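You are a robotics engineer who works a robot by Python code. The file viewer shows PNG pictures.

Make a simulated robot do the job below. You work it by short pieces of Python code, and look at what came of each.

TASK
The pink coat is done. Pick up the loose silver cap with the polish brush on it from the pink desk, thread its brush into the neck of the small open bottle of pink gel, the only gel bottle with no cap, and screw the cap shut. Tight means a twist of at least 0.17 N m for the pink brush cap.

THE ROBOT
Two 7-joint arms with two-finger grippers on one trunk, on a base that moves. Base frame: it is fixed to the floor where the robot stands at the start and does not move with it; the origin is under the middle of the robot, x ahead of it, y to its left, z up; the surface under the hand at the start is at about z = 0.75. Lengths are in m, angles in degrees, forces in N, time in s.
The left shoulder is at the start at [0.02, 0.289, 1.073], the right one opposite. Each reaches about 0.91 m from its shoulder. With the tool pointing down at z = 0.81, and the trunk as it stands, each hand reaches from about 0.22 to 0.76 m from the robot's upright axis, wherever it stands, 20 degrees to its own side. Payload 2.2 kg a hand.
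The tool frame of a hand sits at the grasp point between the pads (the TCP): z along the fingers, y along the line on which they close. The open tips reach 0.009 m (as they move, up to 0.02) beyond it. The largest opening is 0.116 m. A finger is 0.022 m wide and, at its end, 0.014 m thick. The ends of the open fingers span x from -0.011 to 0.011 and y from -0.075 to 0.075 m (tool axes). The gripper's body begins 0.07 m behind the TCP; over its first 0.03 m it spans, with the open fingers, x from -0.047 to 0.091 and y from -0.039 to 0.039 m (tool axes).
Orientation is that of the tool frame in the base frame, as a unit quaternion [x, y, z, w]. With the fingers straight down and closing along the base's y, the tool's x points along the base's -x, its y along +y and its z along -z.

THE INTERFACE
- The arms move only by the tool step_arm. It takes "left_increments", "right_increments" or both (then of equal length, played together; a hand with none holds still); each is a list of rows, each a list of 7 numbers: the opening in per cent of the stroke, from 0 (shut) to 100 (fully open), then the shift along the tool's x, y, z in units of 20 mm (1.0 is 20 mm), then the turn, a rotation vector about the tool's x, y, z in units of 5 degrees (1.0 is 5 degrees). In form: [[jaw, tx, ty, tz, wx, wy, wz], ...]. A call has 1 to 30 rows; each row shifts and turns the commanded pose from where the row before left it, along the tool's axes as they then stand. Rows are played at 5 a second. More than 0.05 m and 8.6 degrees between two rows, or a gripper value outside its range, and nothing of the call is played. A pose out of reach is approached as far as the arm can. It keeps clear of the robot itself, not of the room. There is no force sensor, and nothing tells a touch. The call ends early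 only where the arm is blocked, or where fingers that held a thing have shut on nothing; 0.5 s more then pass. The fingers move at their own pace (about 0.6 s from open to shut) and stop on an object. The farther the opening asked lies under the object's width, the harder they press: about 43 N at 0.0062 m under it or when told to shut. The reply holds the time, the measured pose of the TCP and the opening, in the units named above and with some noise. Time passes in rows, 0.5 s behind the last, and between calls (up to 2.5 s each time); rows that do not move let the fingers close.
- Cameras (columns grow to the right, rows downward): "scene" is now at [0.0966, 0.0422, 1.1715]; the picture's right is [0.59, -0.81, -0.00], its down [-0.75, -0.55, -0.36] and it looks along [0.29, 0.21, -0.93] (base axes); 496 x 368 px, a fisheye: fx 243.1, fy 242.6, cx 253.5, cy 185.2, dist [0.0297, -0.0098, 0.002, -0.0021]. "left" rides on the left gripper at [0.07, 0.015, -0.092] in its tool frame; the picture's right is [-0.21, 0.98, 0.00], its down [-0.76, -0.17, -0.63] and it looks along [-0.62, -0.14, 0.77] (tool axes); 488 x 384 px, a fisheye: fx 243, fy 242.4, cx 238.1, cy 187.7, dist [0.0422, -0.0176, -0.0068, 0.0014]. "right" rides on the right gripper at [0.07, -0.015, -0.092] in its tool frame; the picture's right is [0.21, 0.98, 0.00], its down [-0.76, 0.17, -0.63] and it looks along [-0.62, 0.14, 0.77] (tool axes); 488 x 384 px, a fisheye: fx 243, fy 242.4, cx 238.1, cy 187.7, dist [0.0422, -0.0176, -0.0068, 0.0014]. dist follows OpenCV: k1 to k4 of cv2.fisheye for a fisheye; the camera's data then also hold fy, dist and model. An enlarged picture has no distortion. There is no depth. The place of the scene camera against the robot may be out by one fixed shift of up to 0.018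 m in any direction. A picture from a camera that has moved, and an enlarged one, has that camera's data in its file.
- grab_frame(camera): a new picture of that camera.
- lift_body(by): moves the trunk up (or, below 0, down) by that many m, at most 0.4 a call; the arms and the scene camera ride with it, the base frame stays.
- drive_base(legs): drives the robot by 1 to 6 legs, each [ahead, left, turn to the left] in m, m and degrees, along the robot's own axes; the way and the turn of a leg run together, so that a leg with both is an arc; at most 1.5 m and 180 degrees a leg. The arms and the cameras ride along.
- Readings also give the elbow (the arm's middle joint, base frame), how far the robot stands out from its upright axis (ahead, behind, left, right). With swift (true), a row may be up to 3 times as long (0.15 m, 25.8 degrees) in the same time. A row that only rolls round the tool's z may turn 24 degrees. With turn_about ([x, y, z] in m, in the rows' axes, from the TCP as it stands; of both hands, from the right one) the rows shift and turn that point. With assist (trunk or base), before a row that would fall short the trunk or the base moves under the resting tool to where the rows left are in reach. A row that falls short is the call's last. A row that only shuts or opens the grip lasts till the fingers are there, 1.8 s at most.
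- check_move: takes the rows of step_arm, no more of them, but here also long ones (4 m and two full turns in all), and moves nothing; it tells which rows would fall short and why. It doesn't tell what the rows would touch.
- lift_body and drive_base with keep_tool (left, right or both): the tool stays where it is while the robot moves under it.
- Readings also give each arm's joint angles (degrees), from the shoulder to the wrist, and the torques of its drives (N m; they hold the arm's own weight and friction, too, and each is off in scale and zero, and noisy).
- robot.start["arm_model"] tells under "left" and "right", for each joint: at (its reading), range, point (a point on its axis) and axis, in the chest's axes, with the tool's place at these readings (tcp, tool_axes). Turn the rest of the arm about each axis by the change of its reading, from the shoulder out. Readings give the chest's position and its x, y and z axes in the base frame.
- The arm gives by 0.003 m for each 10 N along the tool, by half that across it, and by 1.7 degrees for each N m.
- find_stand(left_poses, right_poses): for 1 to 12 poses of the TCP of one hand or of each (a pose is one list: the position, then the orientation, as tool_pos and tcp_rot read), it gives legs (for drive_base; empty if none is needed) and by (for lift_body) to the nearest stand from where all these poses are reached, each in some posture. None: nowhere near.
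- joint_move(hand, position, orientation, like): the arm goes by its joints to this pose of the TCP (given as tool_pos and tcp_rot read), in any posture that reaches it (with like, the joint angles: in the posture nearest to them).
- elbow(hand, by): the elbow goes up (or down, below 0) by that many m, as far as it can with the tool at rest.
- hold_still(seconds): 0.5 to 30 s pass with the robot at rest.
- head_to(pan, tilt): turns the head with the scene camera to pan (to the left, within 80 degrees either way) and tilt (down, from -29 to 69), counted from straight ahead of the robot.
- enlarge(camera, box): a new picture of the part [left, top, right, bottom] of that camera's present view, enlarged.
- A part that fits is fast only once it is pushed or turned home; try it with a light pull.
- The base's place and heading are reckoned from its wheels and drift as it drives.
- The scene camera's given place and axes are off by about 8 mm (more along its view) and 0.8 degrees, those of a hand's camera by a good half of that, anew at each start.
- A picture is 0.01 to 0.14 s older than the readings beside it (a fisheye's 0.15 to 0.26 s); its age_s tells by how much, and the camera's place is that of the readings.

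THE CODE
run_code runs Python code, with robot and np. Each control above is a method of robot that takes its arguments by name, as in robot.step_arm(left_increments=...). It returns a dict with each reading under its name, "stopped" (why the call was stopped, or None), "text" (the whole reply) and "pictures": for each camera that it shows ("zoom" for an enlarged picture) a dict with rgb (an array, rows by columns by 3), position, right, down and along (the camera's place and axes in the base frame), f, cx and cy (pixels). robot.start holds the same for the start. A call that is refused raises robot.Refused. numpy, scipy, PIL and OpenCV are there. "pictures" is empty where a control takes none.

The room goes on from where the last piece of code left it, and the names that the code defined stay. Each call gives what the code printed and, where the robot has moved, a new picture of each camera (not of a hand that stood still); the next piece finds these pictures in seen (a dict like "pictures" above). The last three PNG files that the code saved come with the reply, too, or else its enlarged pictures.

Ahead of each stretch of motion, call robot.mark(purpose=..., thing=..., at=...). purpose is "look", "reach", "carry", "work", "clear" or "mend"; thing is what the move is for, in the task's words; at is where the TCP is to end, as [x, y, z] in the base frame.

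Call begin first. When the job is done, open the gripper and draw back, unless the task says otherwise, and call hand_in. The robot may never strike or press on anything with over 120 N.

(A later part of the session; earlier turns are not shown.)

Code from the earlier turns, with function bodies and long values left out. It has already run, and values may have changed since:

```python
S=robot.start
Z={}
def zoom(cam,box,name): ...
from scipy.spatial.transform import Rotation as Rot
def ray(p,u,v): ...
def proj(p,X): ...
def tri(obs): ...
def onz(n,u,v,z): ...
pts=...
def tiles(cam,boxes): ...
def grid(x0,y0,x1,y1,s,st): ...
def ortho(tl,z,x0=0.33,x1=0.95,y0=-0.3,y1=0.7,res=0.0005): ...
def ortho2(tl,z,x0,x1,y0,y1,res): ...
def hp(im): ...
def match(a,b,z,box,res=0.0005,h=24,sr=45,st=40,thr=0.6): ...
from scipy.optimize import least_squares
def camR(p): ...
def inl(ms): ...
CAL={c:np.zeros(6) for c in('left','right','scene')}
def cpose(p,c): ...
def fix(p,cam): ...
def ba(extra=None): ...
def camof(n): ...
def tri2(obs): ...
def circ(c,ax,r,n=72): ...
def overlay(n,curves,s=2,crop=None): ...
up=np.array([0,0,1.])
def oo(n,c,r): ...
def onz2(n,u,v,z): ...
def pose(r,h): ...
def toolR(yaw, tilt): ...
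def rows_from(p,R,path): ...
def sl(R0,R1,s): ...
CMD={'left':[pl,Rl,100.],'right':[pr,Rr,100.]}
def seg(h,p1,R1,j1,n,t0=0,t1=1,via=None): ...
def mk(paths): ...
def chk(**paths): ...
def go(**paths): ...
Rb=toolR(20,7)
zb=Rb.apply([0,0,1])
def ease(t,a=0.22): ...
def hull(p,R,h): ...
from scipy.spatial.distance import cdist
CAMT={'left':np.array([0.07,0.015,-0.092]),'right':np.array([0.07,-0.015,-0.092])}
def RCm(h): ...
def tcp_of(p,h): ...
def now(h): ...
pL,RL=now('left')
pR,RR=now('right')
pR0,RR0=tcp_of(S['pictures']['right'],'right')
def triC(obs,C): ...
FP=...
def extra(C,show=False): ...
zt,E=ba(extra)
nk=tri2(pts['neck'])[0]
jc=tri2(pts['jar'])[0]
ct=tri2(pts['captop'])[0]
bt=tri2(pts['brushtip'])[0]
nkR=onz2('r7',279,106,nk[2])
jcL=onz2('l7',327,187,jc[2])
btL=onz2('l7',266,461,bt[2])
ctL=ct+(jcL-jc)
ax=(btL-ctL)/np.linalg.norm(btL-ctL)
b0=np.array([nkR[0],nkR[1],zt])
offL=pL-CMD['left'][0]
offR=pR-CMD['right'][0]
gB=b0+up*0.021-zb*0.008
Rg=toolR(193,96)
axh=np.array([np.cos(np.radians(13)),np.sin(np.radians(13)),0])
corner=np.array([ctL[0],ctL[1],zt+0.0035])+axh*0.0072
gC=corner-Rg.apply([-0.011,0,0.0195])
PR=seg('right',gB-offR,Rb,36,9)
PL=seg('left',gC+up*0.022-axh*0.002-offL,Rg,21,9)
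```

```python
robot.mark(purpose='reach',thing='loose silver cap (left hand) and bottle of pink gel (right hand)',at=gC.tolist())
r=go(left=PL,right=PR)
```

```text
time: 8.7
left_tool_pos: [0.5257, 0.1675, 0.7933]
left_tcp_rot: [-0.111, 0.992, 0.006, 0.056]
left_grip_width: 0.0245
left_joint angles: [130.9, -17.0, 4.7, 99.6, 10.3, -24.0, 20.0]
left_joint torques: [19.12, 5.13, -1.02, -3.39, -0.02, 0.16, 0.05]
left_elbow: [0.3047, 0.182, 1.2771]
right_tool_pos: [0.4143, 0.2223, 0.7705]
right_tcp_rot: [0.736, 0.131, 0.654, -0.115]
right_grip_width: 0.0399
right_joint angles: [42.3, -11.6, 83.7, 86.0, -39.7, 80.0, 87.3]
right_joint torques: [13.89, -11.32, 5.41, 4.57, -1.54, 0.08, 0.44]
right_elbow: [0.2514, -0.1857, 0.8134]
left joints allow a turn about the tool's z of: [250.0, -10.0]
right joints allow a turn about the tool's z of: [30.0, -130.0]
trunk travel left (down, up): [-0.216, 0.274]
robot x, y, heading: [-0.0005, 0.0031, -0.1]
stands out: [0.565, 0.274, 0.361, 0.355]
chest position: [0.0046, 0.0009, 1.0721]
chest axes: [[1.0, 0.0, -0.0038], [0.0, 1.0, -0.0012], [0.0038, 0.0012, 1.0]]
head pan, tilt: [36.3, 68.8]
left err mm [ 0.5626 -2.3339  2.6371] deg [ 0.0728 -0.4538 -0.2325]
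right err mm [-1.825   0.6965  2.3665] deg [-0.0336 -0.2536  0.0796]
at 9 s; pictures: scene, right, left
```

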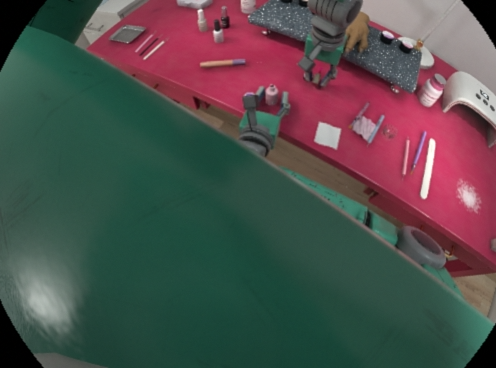

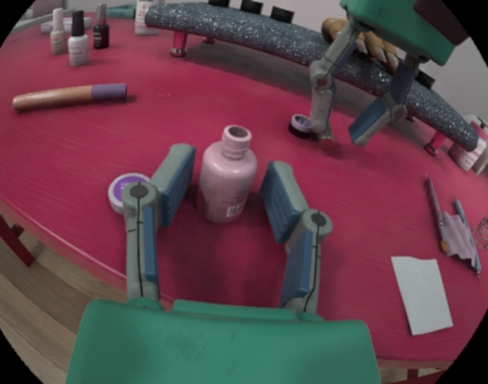

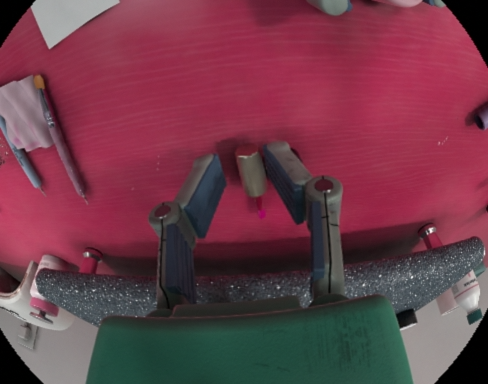

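```python
pL,RL=now('left');pR,RR=now('right');print(pL,pL-CMD['left'][0],pR,pR-CMD['right'][0],pR-gB)
zoom('left',[200,130,300,230],'l8')
zoom('right',[280,80,380,180],'r8')
zoom('right',[165,110,295,240],'r9')
zoom('scene',[295,55,340,100],'s8')
ctL=np.array([0.5304,0.1699,zt+0.0075]);jcL=onz2('l7',332,187,jc[2]);ax=(btL-ctL)/np.linalg.norm(btL-ctL)
def pad(p,R,s,w):
    return p+R.apply([[0.011,s*w/2,0.0185],[-0.011,s*w/2,0.0185],[-0.011,s*(w/2+0.009),-0.022],[0.011,s*(w/2+0.009),-0.022],[0.011,s*w/2,0.0185]])
cv=[circ(ctL,ax,0.0065),circ(ctL+ax*0.0012,ax,0.0076),circ(ctL+ax*0.0325,ax,0.0087),np.array([ctL,btL]),circ(jcL,up,0.011),circ([jcL[0],jcL[1],zt],up,0.012),pad(pL,RL,1,0.0245),pad(pL,RL,-1,0.0245)]
for n in('l8','r8','s8'):overlay(n,cv,2)
```

```text
[0.5241 0.1675 0.7921] [-0.001  -0.0024  0.0015] [0.4152 0.2228 0.7699] [-0.001   0.0012  0.0018] [ 0.001  -0.0004 -0.0013]
l8 (488, 488, 3) {'position': array([0.443 , 0.1647, 0.8758]), 'right': array([-0.0072,  0.9997,  0.0229]), 'down': array([ 0.7016, -0.0113,  0.7125]), 'along': array([ 0.7126,  0.0211, -0.7013]), 'f': 1143.4, 'cx': 184.6, 'cy': 282.3, 'age_s': 0.204}
r8 (488, 488, 3) {'position': array([0.332 , 0.2084, 0.8503]), 'right': array([ 0.3591, -0.9088,  0.2124]), 'down': array([-0.6173, -0.402 , -0.6763]), 'along': array([ 0.7   ,  0.1117, -0.7054]), 'f': 925.6, 'cx': -161.3, 'cy': 505.6, 'age_s': 0.208}
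r9 (488, 488, 3) {'position': array([0.332 , 0.2084, 0.8503]), 'right': array([ 0.3591, -0.9088,  0.2124]), 'down': array([-0.6173, -0.402 , -0.6763]), 'along': array([ 0.7   ,  0.1117, -0.7054]), 'f': 863.7, 'cx': 275.6, 'cy': 293.5, 'age_s': 0.208}
s8 (496, 496, 3) {'position': array([0.0962, 0.0407, 1.1721]), 'right': array([ 0.5926, -0.8055, -0.0013]), 'down': array([-0.7522, -0.5527, -0.3588]), 'along': array([ 0.2883,  0.2136, -0.9334]), 'f': 1850.3, 'cx': -296.3, 'cy': 1159.6, 'age_s': 0.157}
at 9 s; pictures: ov_l8.png, ov_r8.png, ov_s8.png
```

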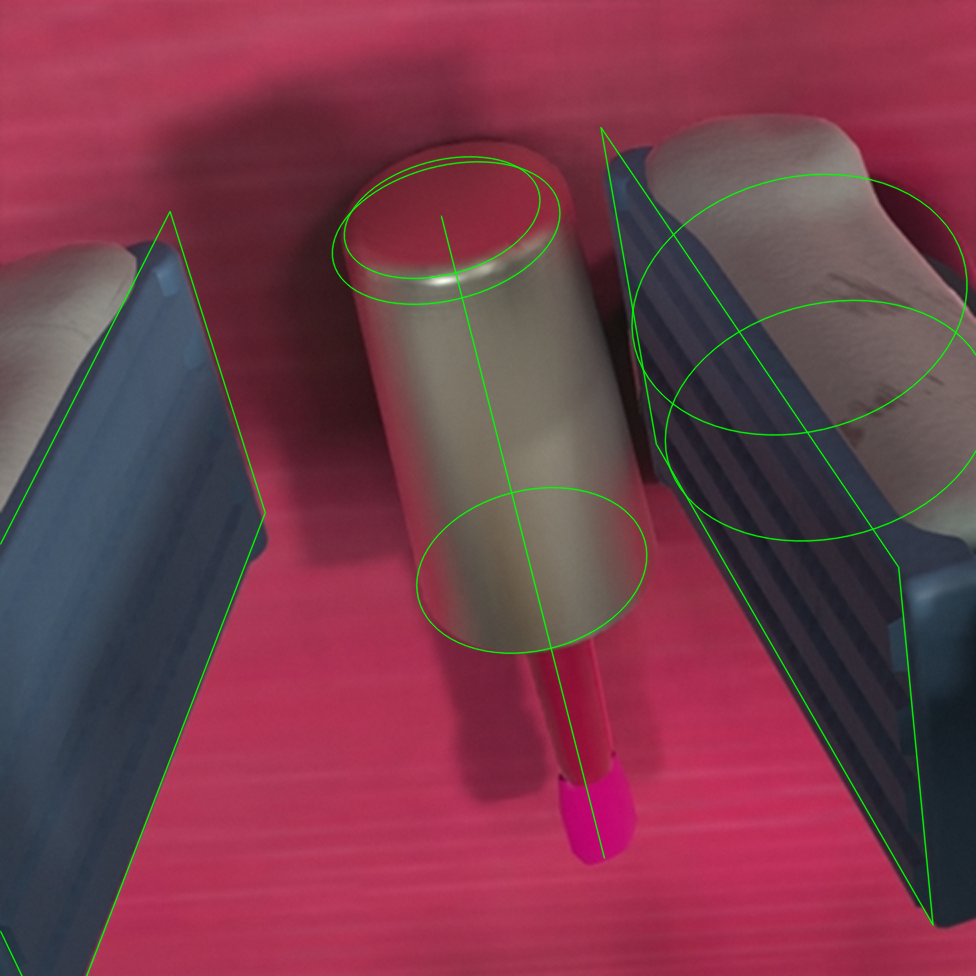

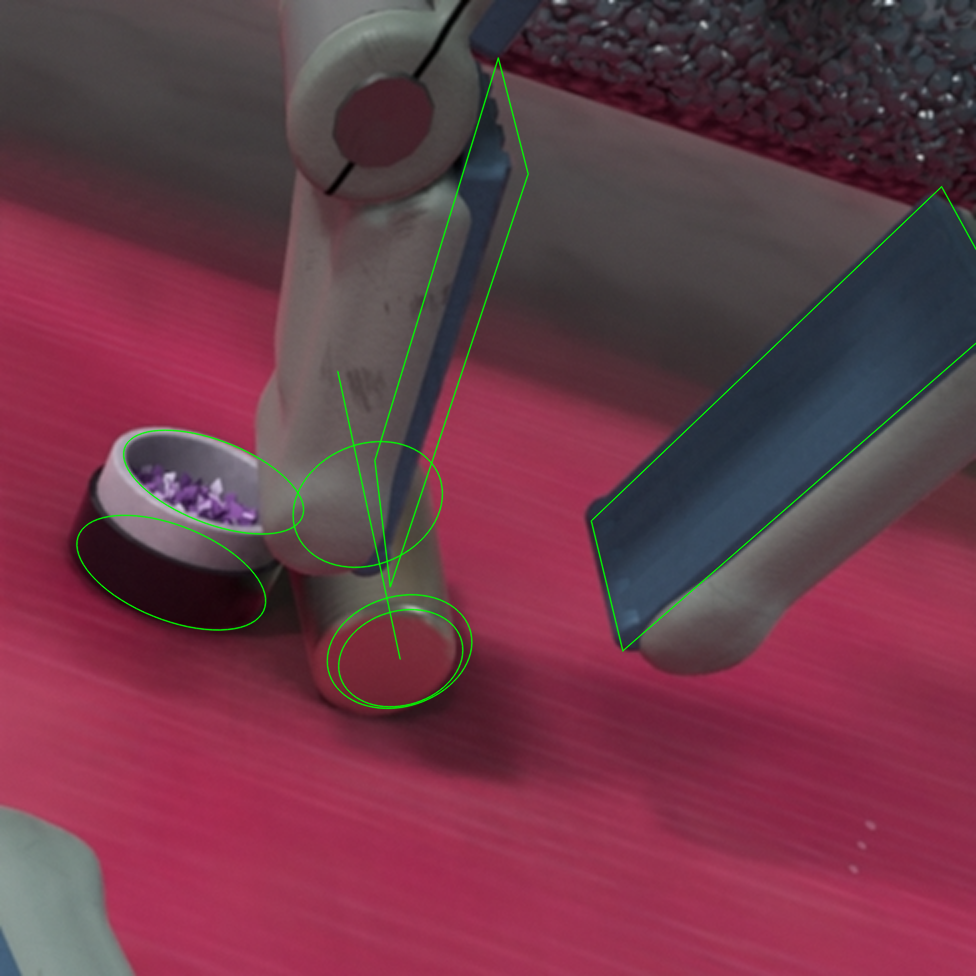

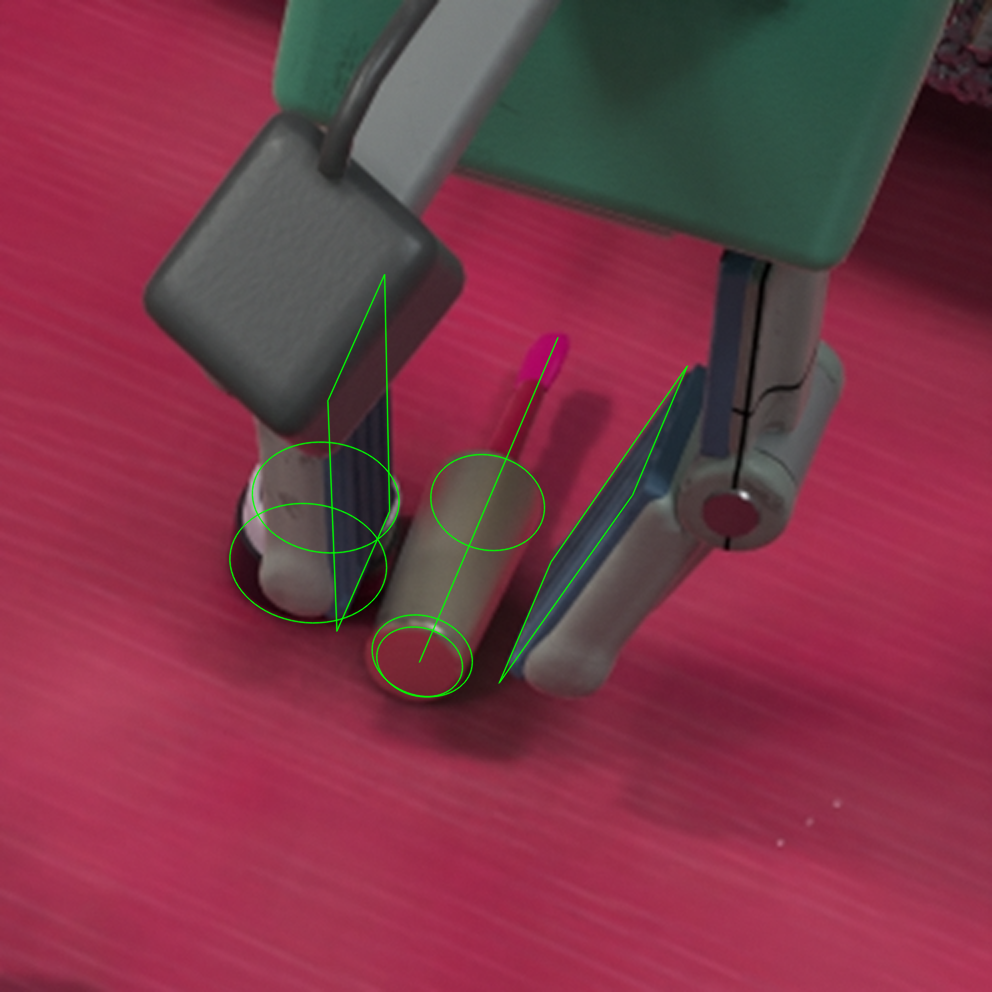

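```python
ctL=onz2('l8',226.5,103.5,zt+0.0075);btL=onz2('l8',301,430,bt[2]);ax=(btL-ctL)/np.linalg.norm(btL-ctL)
print(ctL,btL,np.degrees(np.arctan2(ax[1],ax[0])),(jcL-ctL)@axh,(jcL-ctL)@np.cross(up,axh))
print(tri2([('l8',226.5,103.5),('r8',195,329.5),('s8',207,333)]))
yv=RL.apply([0,1,0]);print('tool yaw',np.degrees(np.arctan2(yv[1],yv[0]))-90,RL.apply([0,0,1]))
corner=np.array([ctL[0],ctL[1],zt+0.0035])+axh*0.0072
gC=corner-RL.apply([-0.011,0,0.0195]);print(gC,gC-pL)
overlay('r9',[circ(nkR,up,0.0062),circ(nkR,up,0.0044),circ(b0+up*0.002,up,0.0133),circ(b0+up*0.035,up,0.0133),pad(pR,RR,1,0.040),pad(pR,RR,-1,0.040)],2)
print(RR.inv().apply(b0+up*0.02-pR))
```

```text
[0.5298 0.1707 0.7567] [0.5965 0.1854 0.7591] 12.402549676180595 0.020424645785411154 0.021675610167735906
(array([0.5303, 0.1706, 0.756 ]), [0.0002, 0.0003, 0.0004])
tool yaw 12.658816153134765 [ 0.1081  0.0235 -0.9939]
[0.524  0.1695 0.7709] [-0.0001  0.002  -0.0212]
[ 0.0002 -0.0008  0.0072]
at 9 s; pictures: ov_r9.png
```

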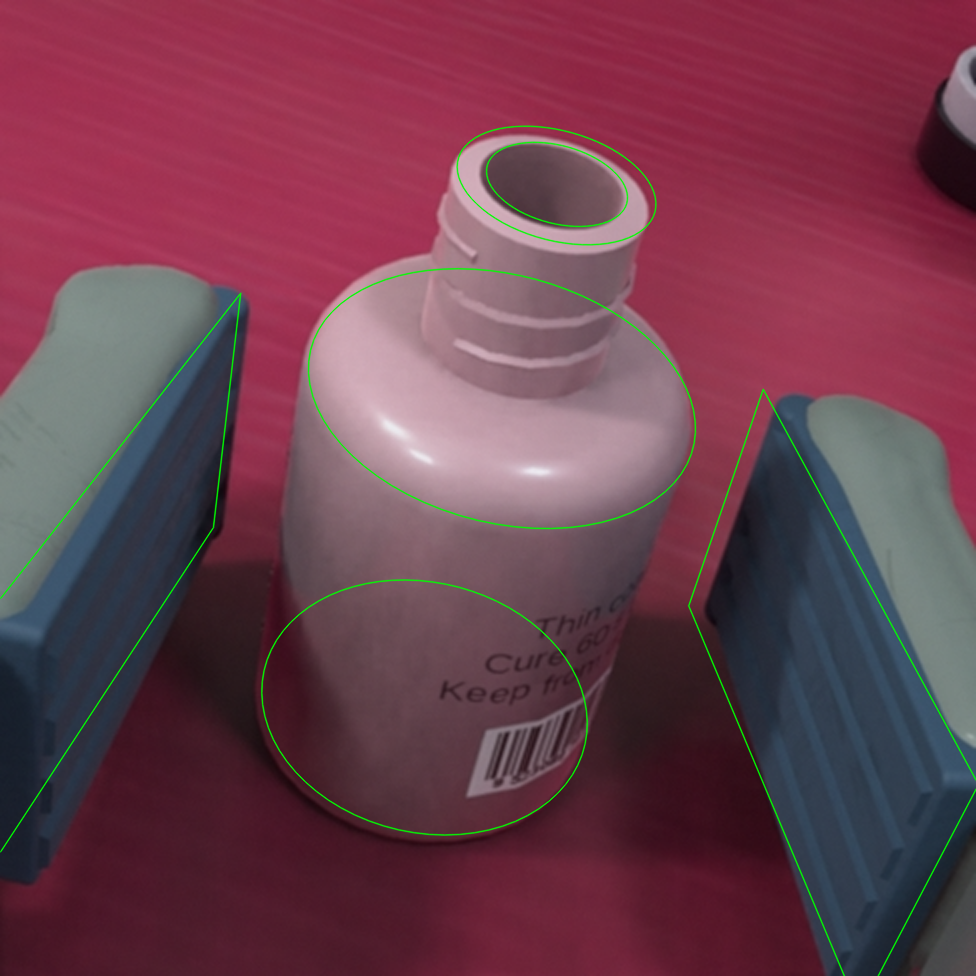

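```python
PL=seg('left',CMD['left'][0]+(gC-pL),CMD['left'][1],21,6)
PR=seg('right',CMD['right'][0]+RR.apply([0,-0.0019,0]),Rb,36,6,0,0.34)
PR=[(p,R,j) for (p,R,_),j in zip(PR,[36,32,28,24,20,12])]
robot.mark(purpose='reach',thing='loose silver cap (left hand) and bottle of pink gel (right hand)',at=gC.tolist())
r=go(left=PL,right=PR)
```

```text
time: 10.2
left_tool_pos: [0.5228, 0.1704, 0.7727]
left_tcp_rot: [-0.111, 0.992, 0.006, 0.056]
left_grip_width: 0.024
left_joint angles: [128.2, -16.9, 4.1, 99.2, 10.2, -21.9, 19.8]
left_joint torques: [19.81, 5.12, -1.65, -3.67, 0.04, 0.26, 0.02]
left_elbow: [0.3126, 0.1784, 1.2646]
right_tool_pos: [0.4131, 0.2244, 0.7711]
right_tcp_rot: [0.735, 0.13, 0.655, -0.116]
right_grip_width: 0.0218
right_joint angles: [42.3, -12.0, 83.6, 85.6, -39.9, 80.0, 87.5]
right_joint torques: [12.87, -10.36, 4.05, 4.71, -0.95, -0.22, 0.55]
right_elbow: [0.254, -0.1813, 0.8146]
left joints allow a turn about the tool's z of: [250.0, -10.0]
right joints allow a turn about the tool's z of: [20.0, -130.0]
trunk travel left (down, up): [-0.216, 0.274]
robot x, y, heading: [-0.0006, 0.0031, -0.1]
stands out: [0.564, 0.274, 0.361, 0.356]
chest position: [0.0045, 0.0006, 1.072]
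chest axes: [[1.0, 0.0, -0.0038], [0.0, 1.0, -0.0009], [0.0038, 0.0009, 1.0]]
head pan, tilt: [36.3, 68.8]
left err mm [-2.2448 -1.4225  3.2485] deg [ 0.0728 -0.4538 -0.2325]
right err mm [-2.3728  1.0119  2.9675] deg [ 0.1538 -0.3849  0.0716]
at 10 s; pictures: scene, right, left
```

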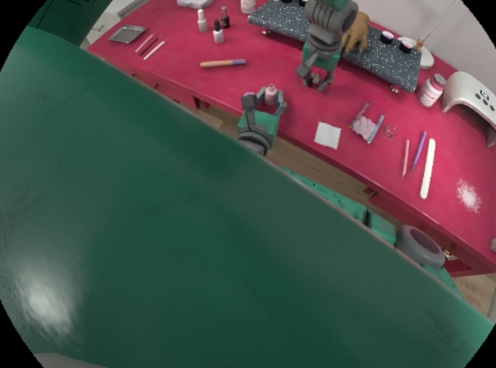

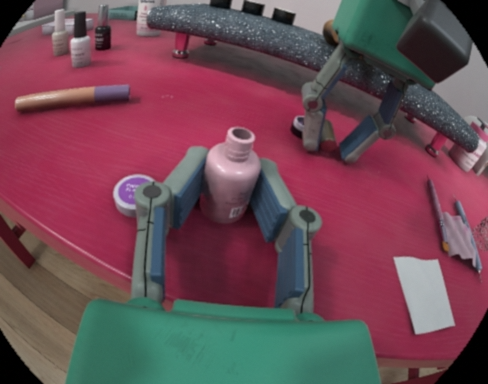

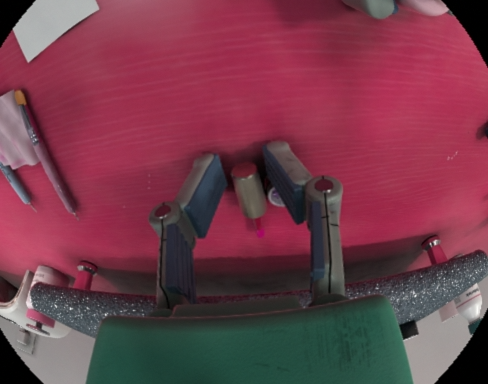

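```python
pL,RL=now('left');pR,RR=now('right');print(pL,pL-gC,pR,pR-CMD['right'][0])
zoom('left',[200,130,300,230],'l8')
zoom('right',[280,90,370,180],'r8')
zoom('right',[175,110,305,240],'r9')
cv=[circ(ctL,ax,0.0065),circ(ctL+ax*0.0325,ax,0.0087),circ(jcL,up,0.011),pad(pL,RL,1,0.0245),pad(pL,RL,-1,0.0245)]
for n in('l8','r8'):overlay(n,cv,2)
overlay('r9',[circ(nkR,up,0.0062),circ(nkR,up,0.0044),circ(b0+up*0.002,up,0.0133),circ(b0+up*0.035,up,0.0133)],2)
```

```text
[0.5234 0.1707 0.7722] [-0.0006  0.0012  0.0012] [0.4136 0.2242 0.7715] [-0.0018  0.0009  0.0034]
l8 (488, 488, 3) {'position': array([0.4422, 0.1677, 0.8557]), 'right': array([-0.0062,  0.9997,  0.0261]), 'down': array([ 0.7005, -0.0143,  0.7136]), 'along': array([ 0.7136,  0.0227, -0.7001]), 'f': 1143.4, 'cx': 184.6, 'cy': 282.3, 'age_s': 0.219}
r8 (488, 488, 3) {'position': array([0.3302, 0.2098, 0.8516]), 'right': array([ 0.3581, -0.9092,  0.2125]), 'down': array([-0.6153, -0.4009, -0.6788]), 'along': array([ 0.7023,  0.1123, -0.703 ]), 'f': 1067.1, 'cx': -185.9, 'cy': 511.1, 'age_s': 0.222}
r9 (488, 488, 3) {'position': array([0.3302, 0.2098, 0.8516]), 'right': array([ 0.3581, -0.9092,  0.2125]), 'down': array([-0.6153, -0.4009, -0.6788]), 'along': array([ 0.7023,  0.1123, -0.703 ]), 'f': 865.2, 'cx': 236.3, 'cy': 293.4, 'age_s': 0.222}
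at 10 s; pictures: ov_l8.png, ov_r8.png, ov_r9.png
```

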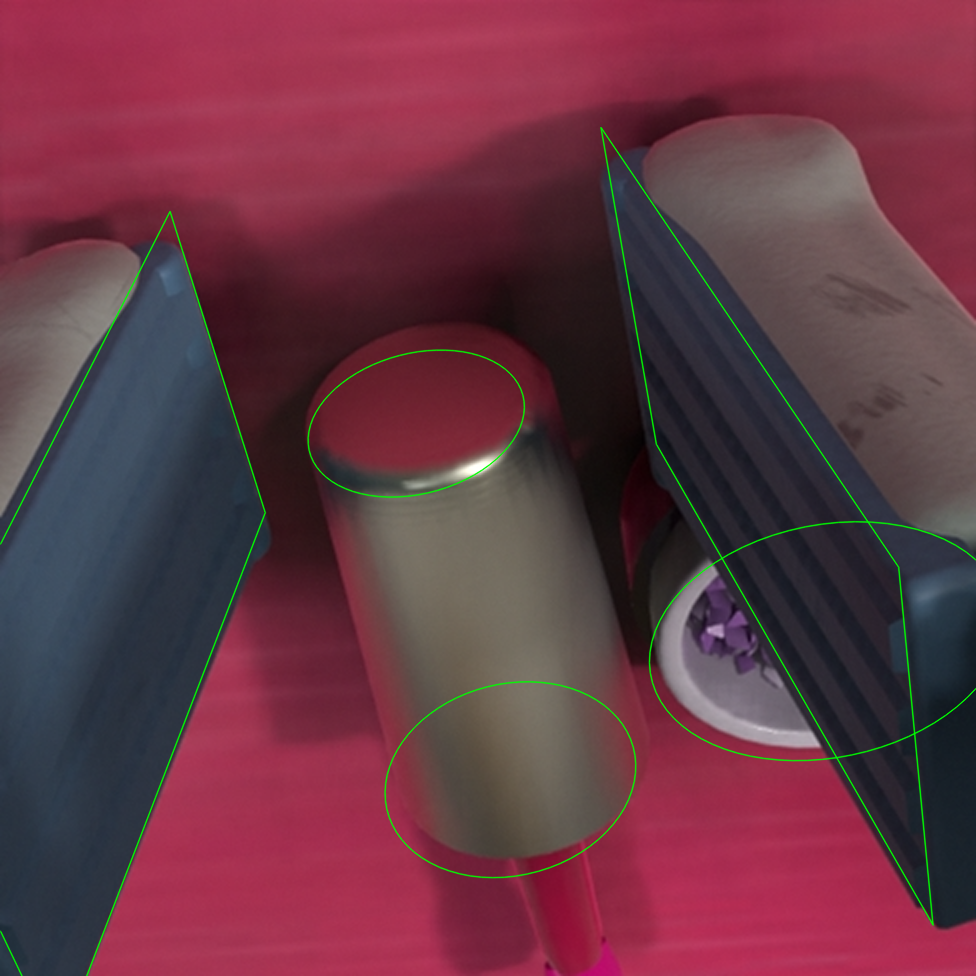

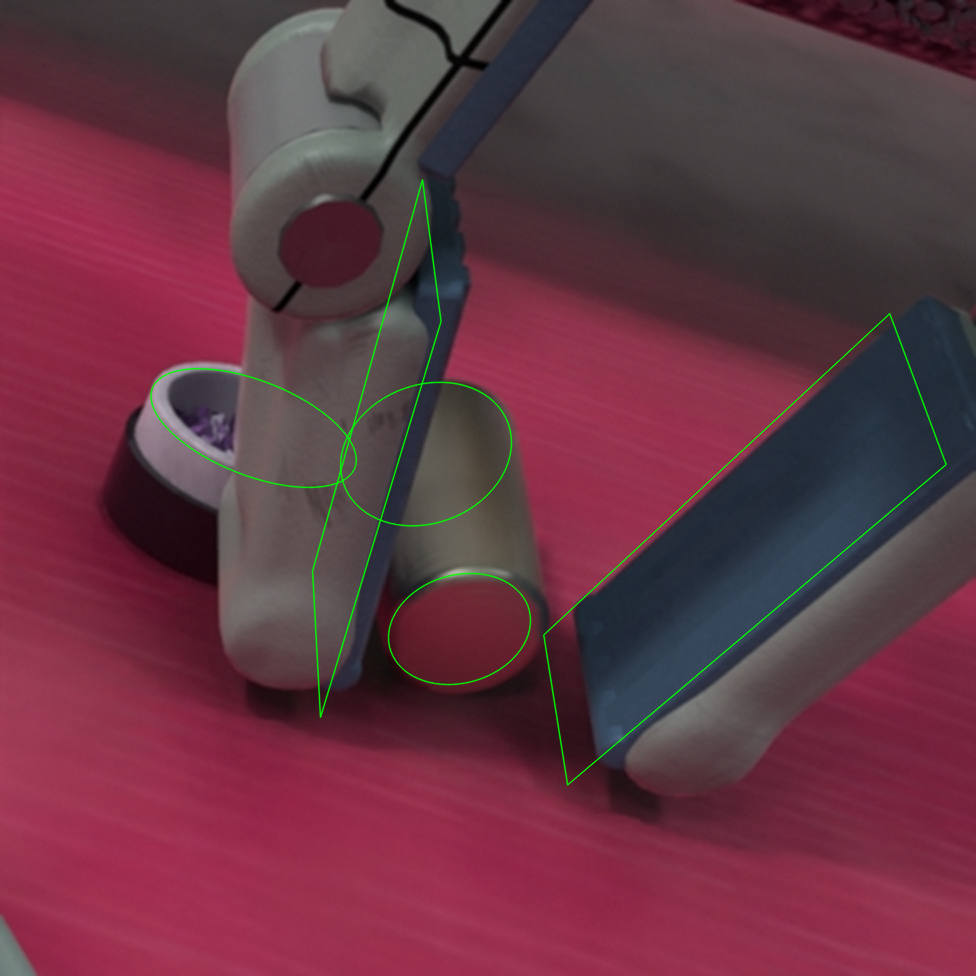

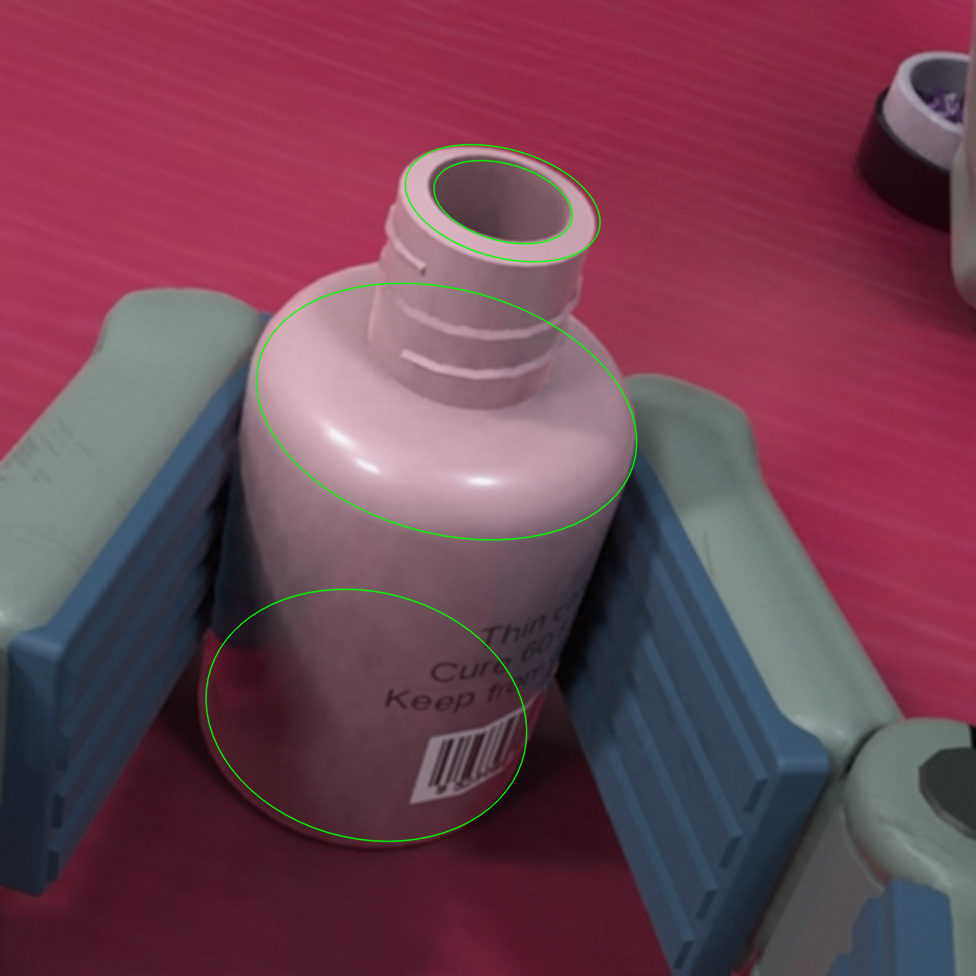

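```python
p,R,_=CMD['left']
robot.mark(purpose='reach',thing='loose silver cap with the polish brush',at=gC.tolist())
r=go(left=[(p,R,15),(p,R,9)])
if r['left_grip_width']>0.0118:
    robot.mark(purpose='carry',thing='silver cap with the polish brush',at=(gC+up*0.028-axh*0.004).tolist())
    r=go(left=seg('left',p+up*0.028-axh*0.004,R,9,4))
    zoom('left',[200,130,320,250],'l8')
    zoom('right',[280,60,380,160],'r8')
    zoom('scene',[295,50,340,95],'s8')
```

```text
time: 11.5
left_tool_pos: [0.5225, 0.17, 0.7731]
left_tcp_rot: [-0.111, 0.992, 0.009, 0.055]
left_grip_width: 0.0141
left_joint angles: [128.1, -17.2, 4.0, 98.9, 10.2, -22.3, 20.0]
left_joint torques: [18.99, 4.81, -1.39, -3.21, 0.06, 0.18, -0.03]
left_elbow: [0.3114, 0.1795, 1.2614]
right_tool_pos: [0.4131, 0.2245, 0.7711]
right_tcp_rot: [0.735, 0.13, 0.655, -0.116]
right_grip_width: 0.0218
right_joint angles: [42.3, -12.0, 83.6, 85.5, -39.9, 79.9, 87.5]
right_joint torques: [13.35, -10.07, 4.15, 4.59, -0.85, -0.16, 0.43]
right_elbow: [0.2525, -0.181, 0.8116]
left joints allow a turn about the tool's z of: [250.0, -10.0]
trunk travel left (down, up): [-0.216, 0.274]
robot x, y, heading: [-0.0005, 0.0031, -0.1]
stands out: [0.564, 0.274, 0.361, 0.356]
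chest position: [0.0042, 0.0005, 1.0721]
chest axes: [[1.0, 0.0, -0.0034], [0.0, 1.0, -0.0008], [0.0034, 0.0008, 1.0]]
head pan, tilt: [36.3, 68.8]
left err mm [-2.5448 -1.8225  3.6485] deg [ 0.401  -0.3012 -0.2139]
right err mm [-2.3728  1.1119  2.9675] deg [ 0.1538 -0.3849  0.0716]
time: 12.7
left_tool_pos: [0.5201, 0.1697, 0.8001]
left_tcp_rot: [-0.111, 0.992, 0.009, 0.054]
left_grip_width: 0.0141
left_joint angles: [132.2, -16.9, 4.8, 100.6, 10.1, -24.7, 19.9]
left_joint torques: [19.2, 4.81, -1.41, -3.72, 0.0, 0.05, -0.03]
left_elbow: [0.2996, 0.1795, 1.2842]
right_tool_pos: [0.4131, 0.2246, 0.7711]
right_tcp_rot: [0.735, 0.13, 0.655, -0.116]
right_grip_width: 0.0218
right_joint angles: [42.3, -12.0, 83.6, 85.6, -39.9, 79.9, 87.5]
right_joint torques: [12.92, -10.18, 4.38, 4.49, -0.85, -0.03, 0.44]
right_elbow: [0.2525, -0.181, 0.8116]
left joints allow a turn about the tool's z of: [250.0, -10.0]
trunk travel left (down, up): [-0.216, 0.274]
robot x, y, heading: [-0.0005, 0.0031, -0.1]
stands out: [0.561, 0.274, 0.361, 0.356]
chest position: [0.0043, 0.0006, 1.0721]
chest axes: [[1.0, 0.0, -0.0035], [0.0, 1.0, -0.0009], [0.0035, 0.0009, 1.0]]
head pan, tilt: [36.3, 68.8]
left err mm [-1.0473 -1.2227  2.6485] deg [ 0.3881 -0.1875 -0.2132]
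right err mm [-2.3728  1.2119  2.9675] deg [ 0.1538 -0.3849  0.0716]
l8 (488, 488, 3) {'position': array([0.4395, 0.1667, 0.8848]), 'right': array([-0.0093,  0.9996,  0.028 ]), 'down': array([ 0.705 , -0.0133,  0.7091]), 'along': array([ 0.7092,  0.0263, -0.7045]), 'f': 934.0, 'cx': 153.0, 'cy': 234.0, 'age_s': 0.217}
r8 (488, 488, 3) {'position': array([0.3302, 0.2099, 0.8516]), 'right': array([ 0.3582, -0.9092,  0.2125]), 'down': array([-0.6149, -0.4009, -0.6791]), 'along': array([ 0.7026,  0.1125, -0.7026]), 'f': 887.6, 'cx': -155.1, 'cy': 585.1, 'age_s': 0.22}
s8 (496, 496, 3) {'position': array([0.0958, 0.0403, 1.1722]), 'right': array([ 0.5926, -0.8055, -0.0014]), 'down': array([-0.752 , -0.5526, -0.3592]), 'along': array([ 0.2886,  0.2139, -0.9332]), 'f': 1850.3, 'cx': -300.7, 'cy': 1208.7, 'age_s': 0.17}
at 13 s; pictures: scene, left, l8.png, r8.png, s8.png
```

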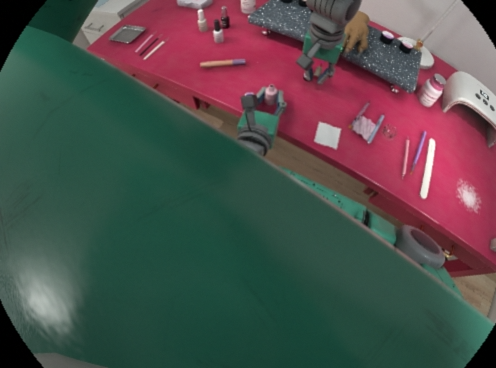

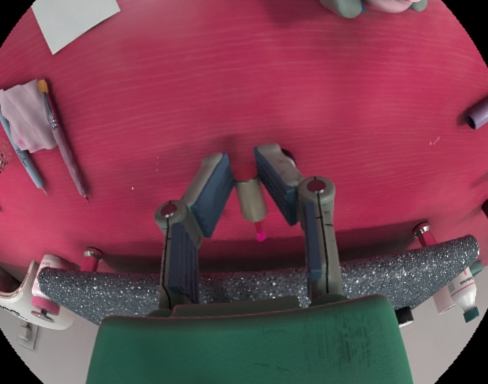

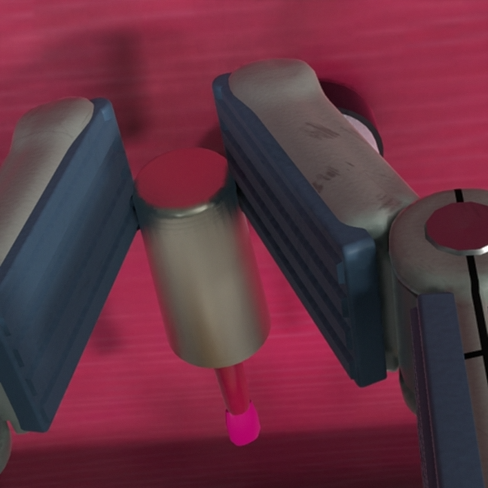

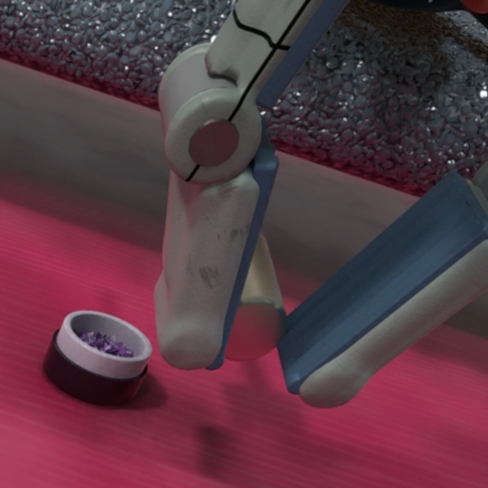

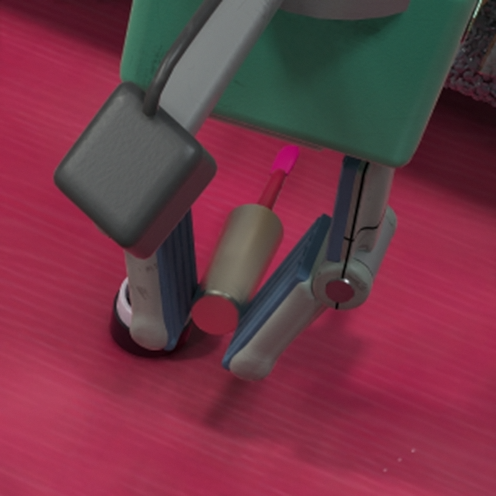

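```python
pL,RL=now('left')
a_,e1=tri2([('l8',184,178),('s8',215,314)]);b_,e2=tri2([('l8',245,440),('s8',292,146)])
cT=RL.inv().apply(a_-pL);bT=RL.inv().apply(b_-pL);aT=(bT-cT)/np.linalg.norm(bT-cT)
print(cT,e1,bT,e2,aT,np.linalg.norm(bT-cT))
print('expected',RL.inv().apply(ctL-gC),RL.inv().apply(btL-gC))
print('jar',onz2('r8',106,336,jc[2]),jcL)
AM=S['arm_model']
def fk(h,q):
    m=AM[h];T=np.eye(4);P=[]
    for i in range(7):
        a=np.array(m['axis'][i]);a/=np.linalg.norm(a);pt=np.array(m['point'][i])
        P.append(T[:3,:3]@pt+T[:3,3])
        R_=Rot.from_rotvec(a*np.radians(q[i]-m['at'][i])).as_matrix();G=np.eye(4);G[:3,:3]=R_;G[:3,3]=pt-R_@pt;T=T@G
    C=np.array(r['chest axes']).T;c=np.array(r['chest position'])
    return c+C@(T[:3,:3]@m['tcp']+T[:3,3]),Rot.from_matrix(C@T[:3,:3]@np.array(m['tool_axes']).T),c+np.array(P)@C.T
def ik(h,p,R,q0):
    lo,hi=np.array(AM[h]['range']).T
    def f(q):
        a,B,_=fk(h,q);return np.r_[(a-p)*1000,(B*R.inv()).as_rotvec()*300,(q-q0)*0.05]
    s=least_squares(f,np.clip(q0,lo+2.01,hi-2.01),bounds=(lo+2,hi-2));return s.x,np.linalg.norm(s.fun[:6])
print(fk('left',r['left_joint angles'])[0],pL)
```

```text
[-0.0096 -0.0001  0.023 ] [0.0007, 0.0007] [-0.0684 -0.0009  0.0182] [0.0006, 0.0006] [-0.9967 -0.0131 -0.0802] 0.058988190850153846
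expected [-0.0043 -0.0001  0.0147] [-0.0725 -0.0006  0.0196]
jar [0.5458 0.1963 0.7617] [0.5448 0.1964 0.7617]
[0.5176 0.1672 0.8042] [0.5202 0.1701 0.8008]
at 13 s; pictures: none, as the robot has not moved
```

```python
def tray(n,u,v):
    h=camof(n);p,R=tcp_of(Z[n],h);o,d=ray(fix(Z[n],h),u,v);return R.inv().apply(o-p),R.inv().apply(d)
o,d=tray('l8',184,178);cT=o+d*((np.array([-0.0043,0,0.0147])-o)@d)
o,d=tray('l8',245,440);Lc=0.0672;b=(o-cT)@d;t=-b+np.sqrt(b*b-((o-cT)@(o-cT)-Lc**2));bT=o+t*d
aT=(bT-cT)/Lc;print(cT,bT,aT)
def upright(yaw):
    R=toolR(yaw,4);a=R.apply(aT);w=np.cross(a,-up);return Rot.from_rotvec(w/np.linalg.norm(w)*np.arcsin(np.linalg.norm(w)))*R
offL=np.array([-0.0013,-0.0015,0.003])
def box(x0,x1,y0,y1,z):return [[x,y,z] for x in np.arange(x0,x1,0.01) for y in np.arange(y0,y1,0.01)]
OB={'nails':np.array(box(0.572,0.60,0.125,0.2,0.843)+box(0.60,0.75,0.1,0.21,0.875)),'rest':np.array(box(0.60,0.76,-0.05,0.45,0.825)),
'bottles':np.array(box(0.52,0.63,0.47,0.6,0.84)),'right':hull(pR,RR,'right'),'bottle':np.array([nkR])}
for yaw in(-60,-70,-80):
    Ri=upright(yaw);hov=nkR+up*0.012-Ri.apply(bT)
    p0,R0,_=CMD['left'];p1=hov-offL;n=21;PL=[]
    for i in range(1,n+1):
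        s=ease(i/n);c1=p0+np.array([-0.05,0.02,0.06]);c2=p1+np.array([0.02,0,0.03])
        PL.append(((1-s)**3*p0+3*s*(1-s)**2*c1+3*s*s*(1-s)*c2+s**3*p1,sl(R0,Ri,s),9))
    print(yaw,{k:round(min(cdist(np.vstack([hull(p+offL,R,'left'),p+offL+R.apply([bT,(bT+cT)/2])]),O).min() for p,R,_ in PL),3) for k,O in OB.items()})
    top=nkR+up*0.03;Rv=toolR(yaw,90)
    ex=[(p1-up*0.053,Ri,9),(top,sl(Ri,Rv,0.5),20),(top,Rv,20)]+[(top,Rv*Rot.from_euler('z',a,degrees=True),20) for a in(100,200,260,300)]
    chk(left=PL+ex)
    q=np.array(r['left_joint angles'])
    for i,(p,R,_) in enumerate(PL+ex):
        q,e=ik('left',p,R,q)
        if i>=n-1 or i==10:print(i,q.round(0),round(e,1))
```

```text
[-0.0044  0.0004  0.0147] [-0.0714 -0.0008  0.02  ] [-0.9967 -0.0183  0.0792]
-60 {'nails': np.float64(0.033), 'rest': np.float64(0.037), 'bottles': np.float64(0.132), 'right': np.float64(0.004), 'bottle': np.float64(0.012)}
left_increments max step 0.05300000000000006 100.00000000000003
every row is in reach
10 [136.  32.  10. 113.  31. -35.  20.] 0.0
20 [117.  71.  24. 128.  66. -32.   4.] 0.0
21 [105.  66.  27. 122.  69. -40.  -2.] 0.0
22 [127.  56.  28. 131.  72.  12.  18.] 0.1
23 [126.  32.  38. 119. 107.  51.   8.] 0.1
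24 [121.  36.  45. 119. 102.  57. -90.] 0.1
25 [ 124.   31.   41.  127.   90.   51. -170.] 51.9
26 [ 142.  -18.   -2.  119.   37.  -27. -164.] 0.1
27 [ 142.   -5.    7.  119.   -2.  -22. -170.] 0.0
-70 {'nails': np.float64(0.033), 'rest': np.float64(0.037), 'bottles': np.float64(0.111), 'right': np.float64(0.01), 'bottle': np.float64(0.012)}
left_increments max step 0.05300000000000003 100.0
every row is in reach
10 [135.  28.   9. 109.  30. -43.  21.] 0.0
20 [123.  61.  15. 121.  57. -45.  16.] 0.0
21 [111.  58.  19. 116.  59. -49.  10.] 0.0
22 [136.  32.   6. 126.  67. -17.  25.] 0.0
23 [142. -21.  -4. 119.  43. -28.  81.] 0.1
24 [142.  -4.   7. 119.  -3. -22.  21.] 0.0
25 [138.  10.  18. 119. -43. -29. -44.] 0.1
26 [135.  19.  25. 119. -59. -37. -91.] 0.0
27 [ 132.   25.   30.  119.  -66.  -42. -127.] 0.0
-80 {'nails': np.float64(0.033), 'rest': np.float64(0.037), 'bottles': np.float64(0.087), 'right': np.float64(0.02), 'bottle': np.float64(0.012)}
left_increments max step 0.053000000000000054 100.00000000000003
every row is in reach
10 [133.  24.   8. 105.  28. -49.  22.] 0.0
20 [123.  51.  11. 114.  51. -57.  23.] 0.0
21 [112.  50.  15. 109.  52. -59.  18.] 0.0
22 [136.  24.   2. 122.  57. -29.  30.] 0.0
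23 [142. -21.  -4. 119.  43. -28.  71.] 0.1
24 [142.  -4.   7. 119.  -3. -22.  11.] 0.0
25 [138.  10.  18. 119. -43. -29. -54.] 0.1
26 [ 135.   19.   25.  119.  -59.  -37. -101.] 0.0
27 [ 132.   25.   30.  119.  -66.  -42. -137.] 0.0
at 13 s; pictures: scene
```

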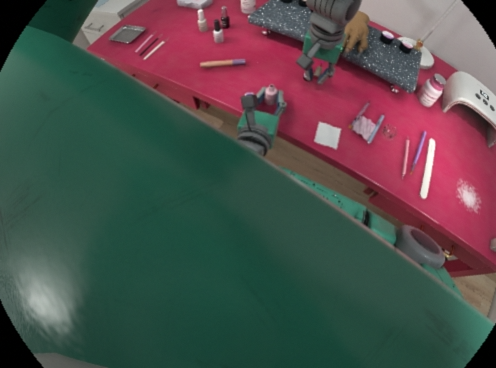

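```python
yaw=-87
Ri=upright(yaw);hov=nkR+up*0.010-Ri.apply(bT)
p0,R0,_=CMD['left'];p1=hov-offL;n=21;PL=[]
for i in range(1,n+1):
    s=ease(i/n);c1=p0+np.array([-0.04,0.025,0.055]);c2=p1+np.array([0.025,0,0.02])
    PL.append(((1-s)**3*p0+3*s*(1-s)**2*c1+3*s*s*(1-s)*c2+s**3*p1,sl(R0,Ri,s),9))
cl={k:round(min(cdist(np.vstack([hull(p+offL,R,'left'),p+offL+R.apply([bT,(bT+cT)/2])]),O).min() for p,R,_ in PL),3) for k,O in OB.items()};print(cl)
if cl['right']>0.02 and cl['nails']>0.025 and chk(left=PL):
    robot.mark(purpose='carry',thing='silver cap with the polish brush, to the neck of the pink gel bottle',at=hov.tolist())
    r=go(left=PL)
```

```text
{'nails': np.float64(0.033), 'rest': np.float64(0.037), 'bottles': np.float64(0.063), 'right': np.float64(0.026), 'bottle': np.float64(0.01)}
left_increments max step 0.012722257919566772 7.07715188676853
every row is in reach
time: 17.4
left_tool_pos: [0.4206, 0.2391, 0.8838]
left_tcp_rot: [0.538, -0.502, 0.487, 0.47]
left_grip_width: 0.0141
left_joint angles: [122.5, 46.5, 10.5, 110.7, 47.5, -62.2, 25.8]
left_joint torques: [14.99, -4.95, 6.65, 0.04, 0.52, -1.33, 0.0]
left_elbow: [0.2499, 0.5489, 1.1858]
right_tool_pos: [0.413, 0.2249, 0.771]
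right_tcp_rot: [0.735, 0.131, 0.655, -0.116]
right_grip_width: 0.0218
right_joint angles: [42.3, -11.7, 83.7, 86.0, -39.9, 80.0, 87.6]
right_joint torques: [13.48, -9.14, 4.24, 4.28, -0.93, 0.02, 0.48]
right_elbow: [0.25, -0.1831, 0.8122]
left joints allow a turn about the tool's z of: [240.0, -160.0]
trunk travel left (down, up): [-0.216, 0.274]
robot x, y, heading: [-0.0005, 0.0031, -0.1]
stands out: [0.465, 0.275, 0.635, 0.353]
chest position: [0.0028, 0.003, 1.0725]
chest axes: [[1.0, 0.0, -0.0032], [0.0, 1.0, -0.0034], [0.0032, 0.0034, 1.0]]
head pan, tilt: [36.3, 68.8]
left err mm [-2.0913 -2.653   3.3555] deg [ 0.2493 -0.0731  0.0715]
right err mm [-2.4728  1.5119  2.8675] deg [ 0.079  -0.398   0.1561]
at 17 s; pictures: scene, left
```

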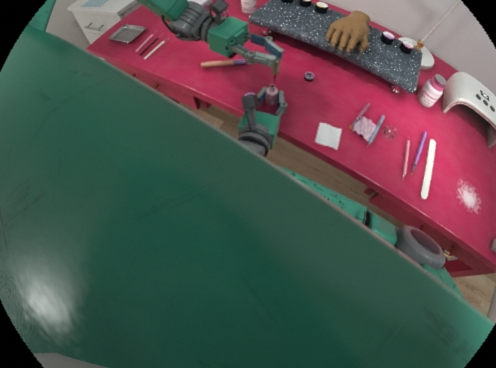

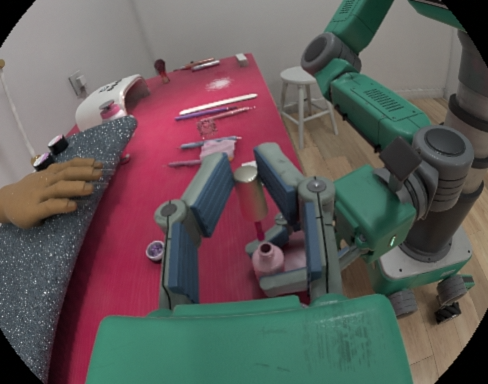

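```python
zoom('left',[200,155,320,275],'l9')
zoom('right',[170,0,330,160],'r10')
zoom('scene',[250,52,298,100],'s9')
```

```text
l9 (488, 488, 3) {'position': array([0.4027, 0.325 , 0.9602]), 'right': array([-0.9799, -0.0333, -0.1967]), 'down': array([ 0.1173,  0.7014, -0.703 ]), 'along': array([ 0.1614, -0.712 , -0.6834]), 'f': 922.9, 'cx': 151.9, 'cy': 129.3, 'age_s': 0.215}
r10 (488, 488, 3) {'position': array([0.3301, 0.2101, 0.8516]), 'right': array([ 0.3585, -0.9092,  0.2119]), 'down': array([-0.615 , -0.4008, -0.6791]), 'along': array([ 0.7024,  0.113 , -0.7027]), 'f': 542.6, 'cx': 206.1, 'cy': 550.0, 'age_s': 0.219}
s9 (496, 496, 3) {'position': array([0.0953, 0.0433, 1.1721]), 'right': array([ 0.5926, -0.8055,  0.0009]), 'down': array([-0.7519, -0.5536, -0.3581]), 'along': array([ 0.2889,  0.2115, -0.9337]), 'f': 1850.3, 'cx': 73.2, 'cy': 1153.2, 'age_s': 0.169}
at 17 s; pictures: l9.png, r10.png, s9.png
```

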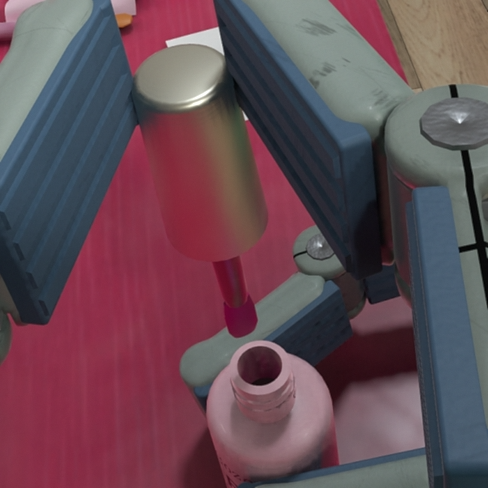

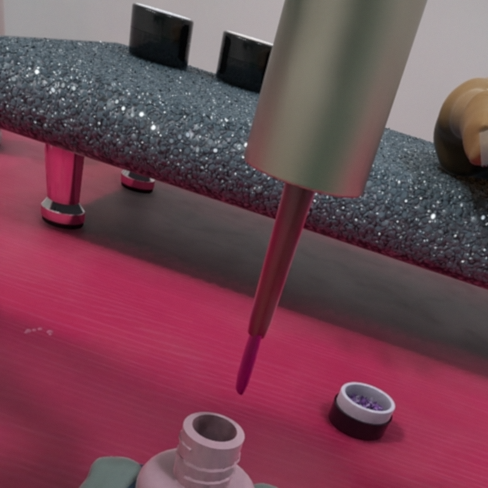

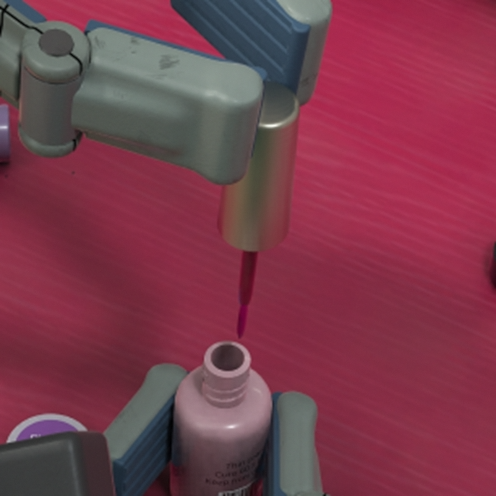

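```python
nobs=[('l9',260,365),('r10',213.5,429),('s9',227,358)]
N,e=tri2(nobs);print(N,e)
def pin(obs,X):
    for n,u,v in obs:
        o,d=ray(fix(Z[n],camof(n)),u,v);Z[n]['position']=Z[n]['position']+(X-o)-d*((X-o)@d)
pin(nobs,N)
T_,e=tri2([('l9',242,334),('r10',240,392),('s9',240,335)]);print('tip',T_-N,e)
S_,e=tri2([('l9',236,299),('r10',257,333),('s9',244.5,304)]);print('stem',S_-N,e)
Mo,e=tri2([('l9',217.5,223),('r10',305,174),('s9',253.5,225)]);print('mouth',Mo-N,e)
a=(S_-Mo)/np.linalg.norm(S_-Mo);print(a)
cv=[circ(N,up,0.0062),circ(N-up*0.0165,up,0.0133),circ(Mo,up,0.0087),circ(Mo+up*0.0313,up,0.0077),circ(Mo+up*0.016,up,0.0082),circ(Mo+up*0.0325,up,0.0065),np.array([Mo+up*0.0325,Mo-up*0.0345])]
for n in('l9','r10','s9'):overlay(n,cv,2)
```

```text
[0.4199 0.2271 0.8011] [0.0014, 0.0008, 0.0007]
tip [ 0.0023 -0.0024  0.0079] [0.0002, 0.0003, 0.0004]
stem [ 0.0019 -0.0027  0.0193] [0.0002, 0.0005, 0.0006]
mouth [ 0.0023 -0.0026  0.0428] [0.0007, 0.0006, 0.0002]
[-0.0191 -0.0055 -0.9998]
at 17 s; pictures: ov_l9.png, ov_r10.png, ov_s9.png
```

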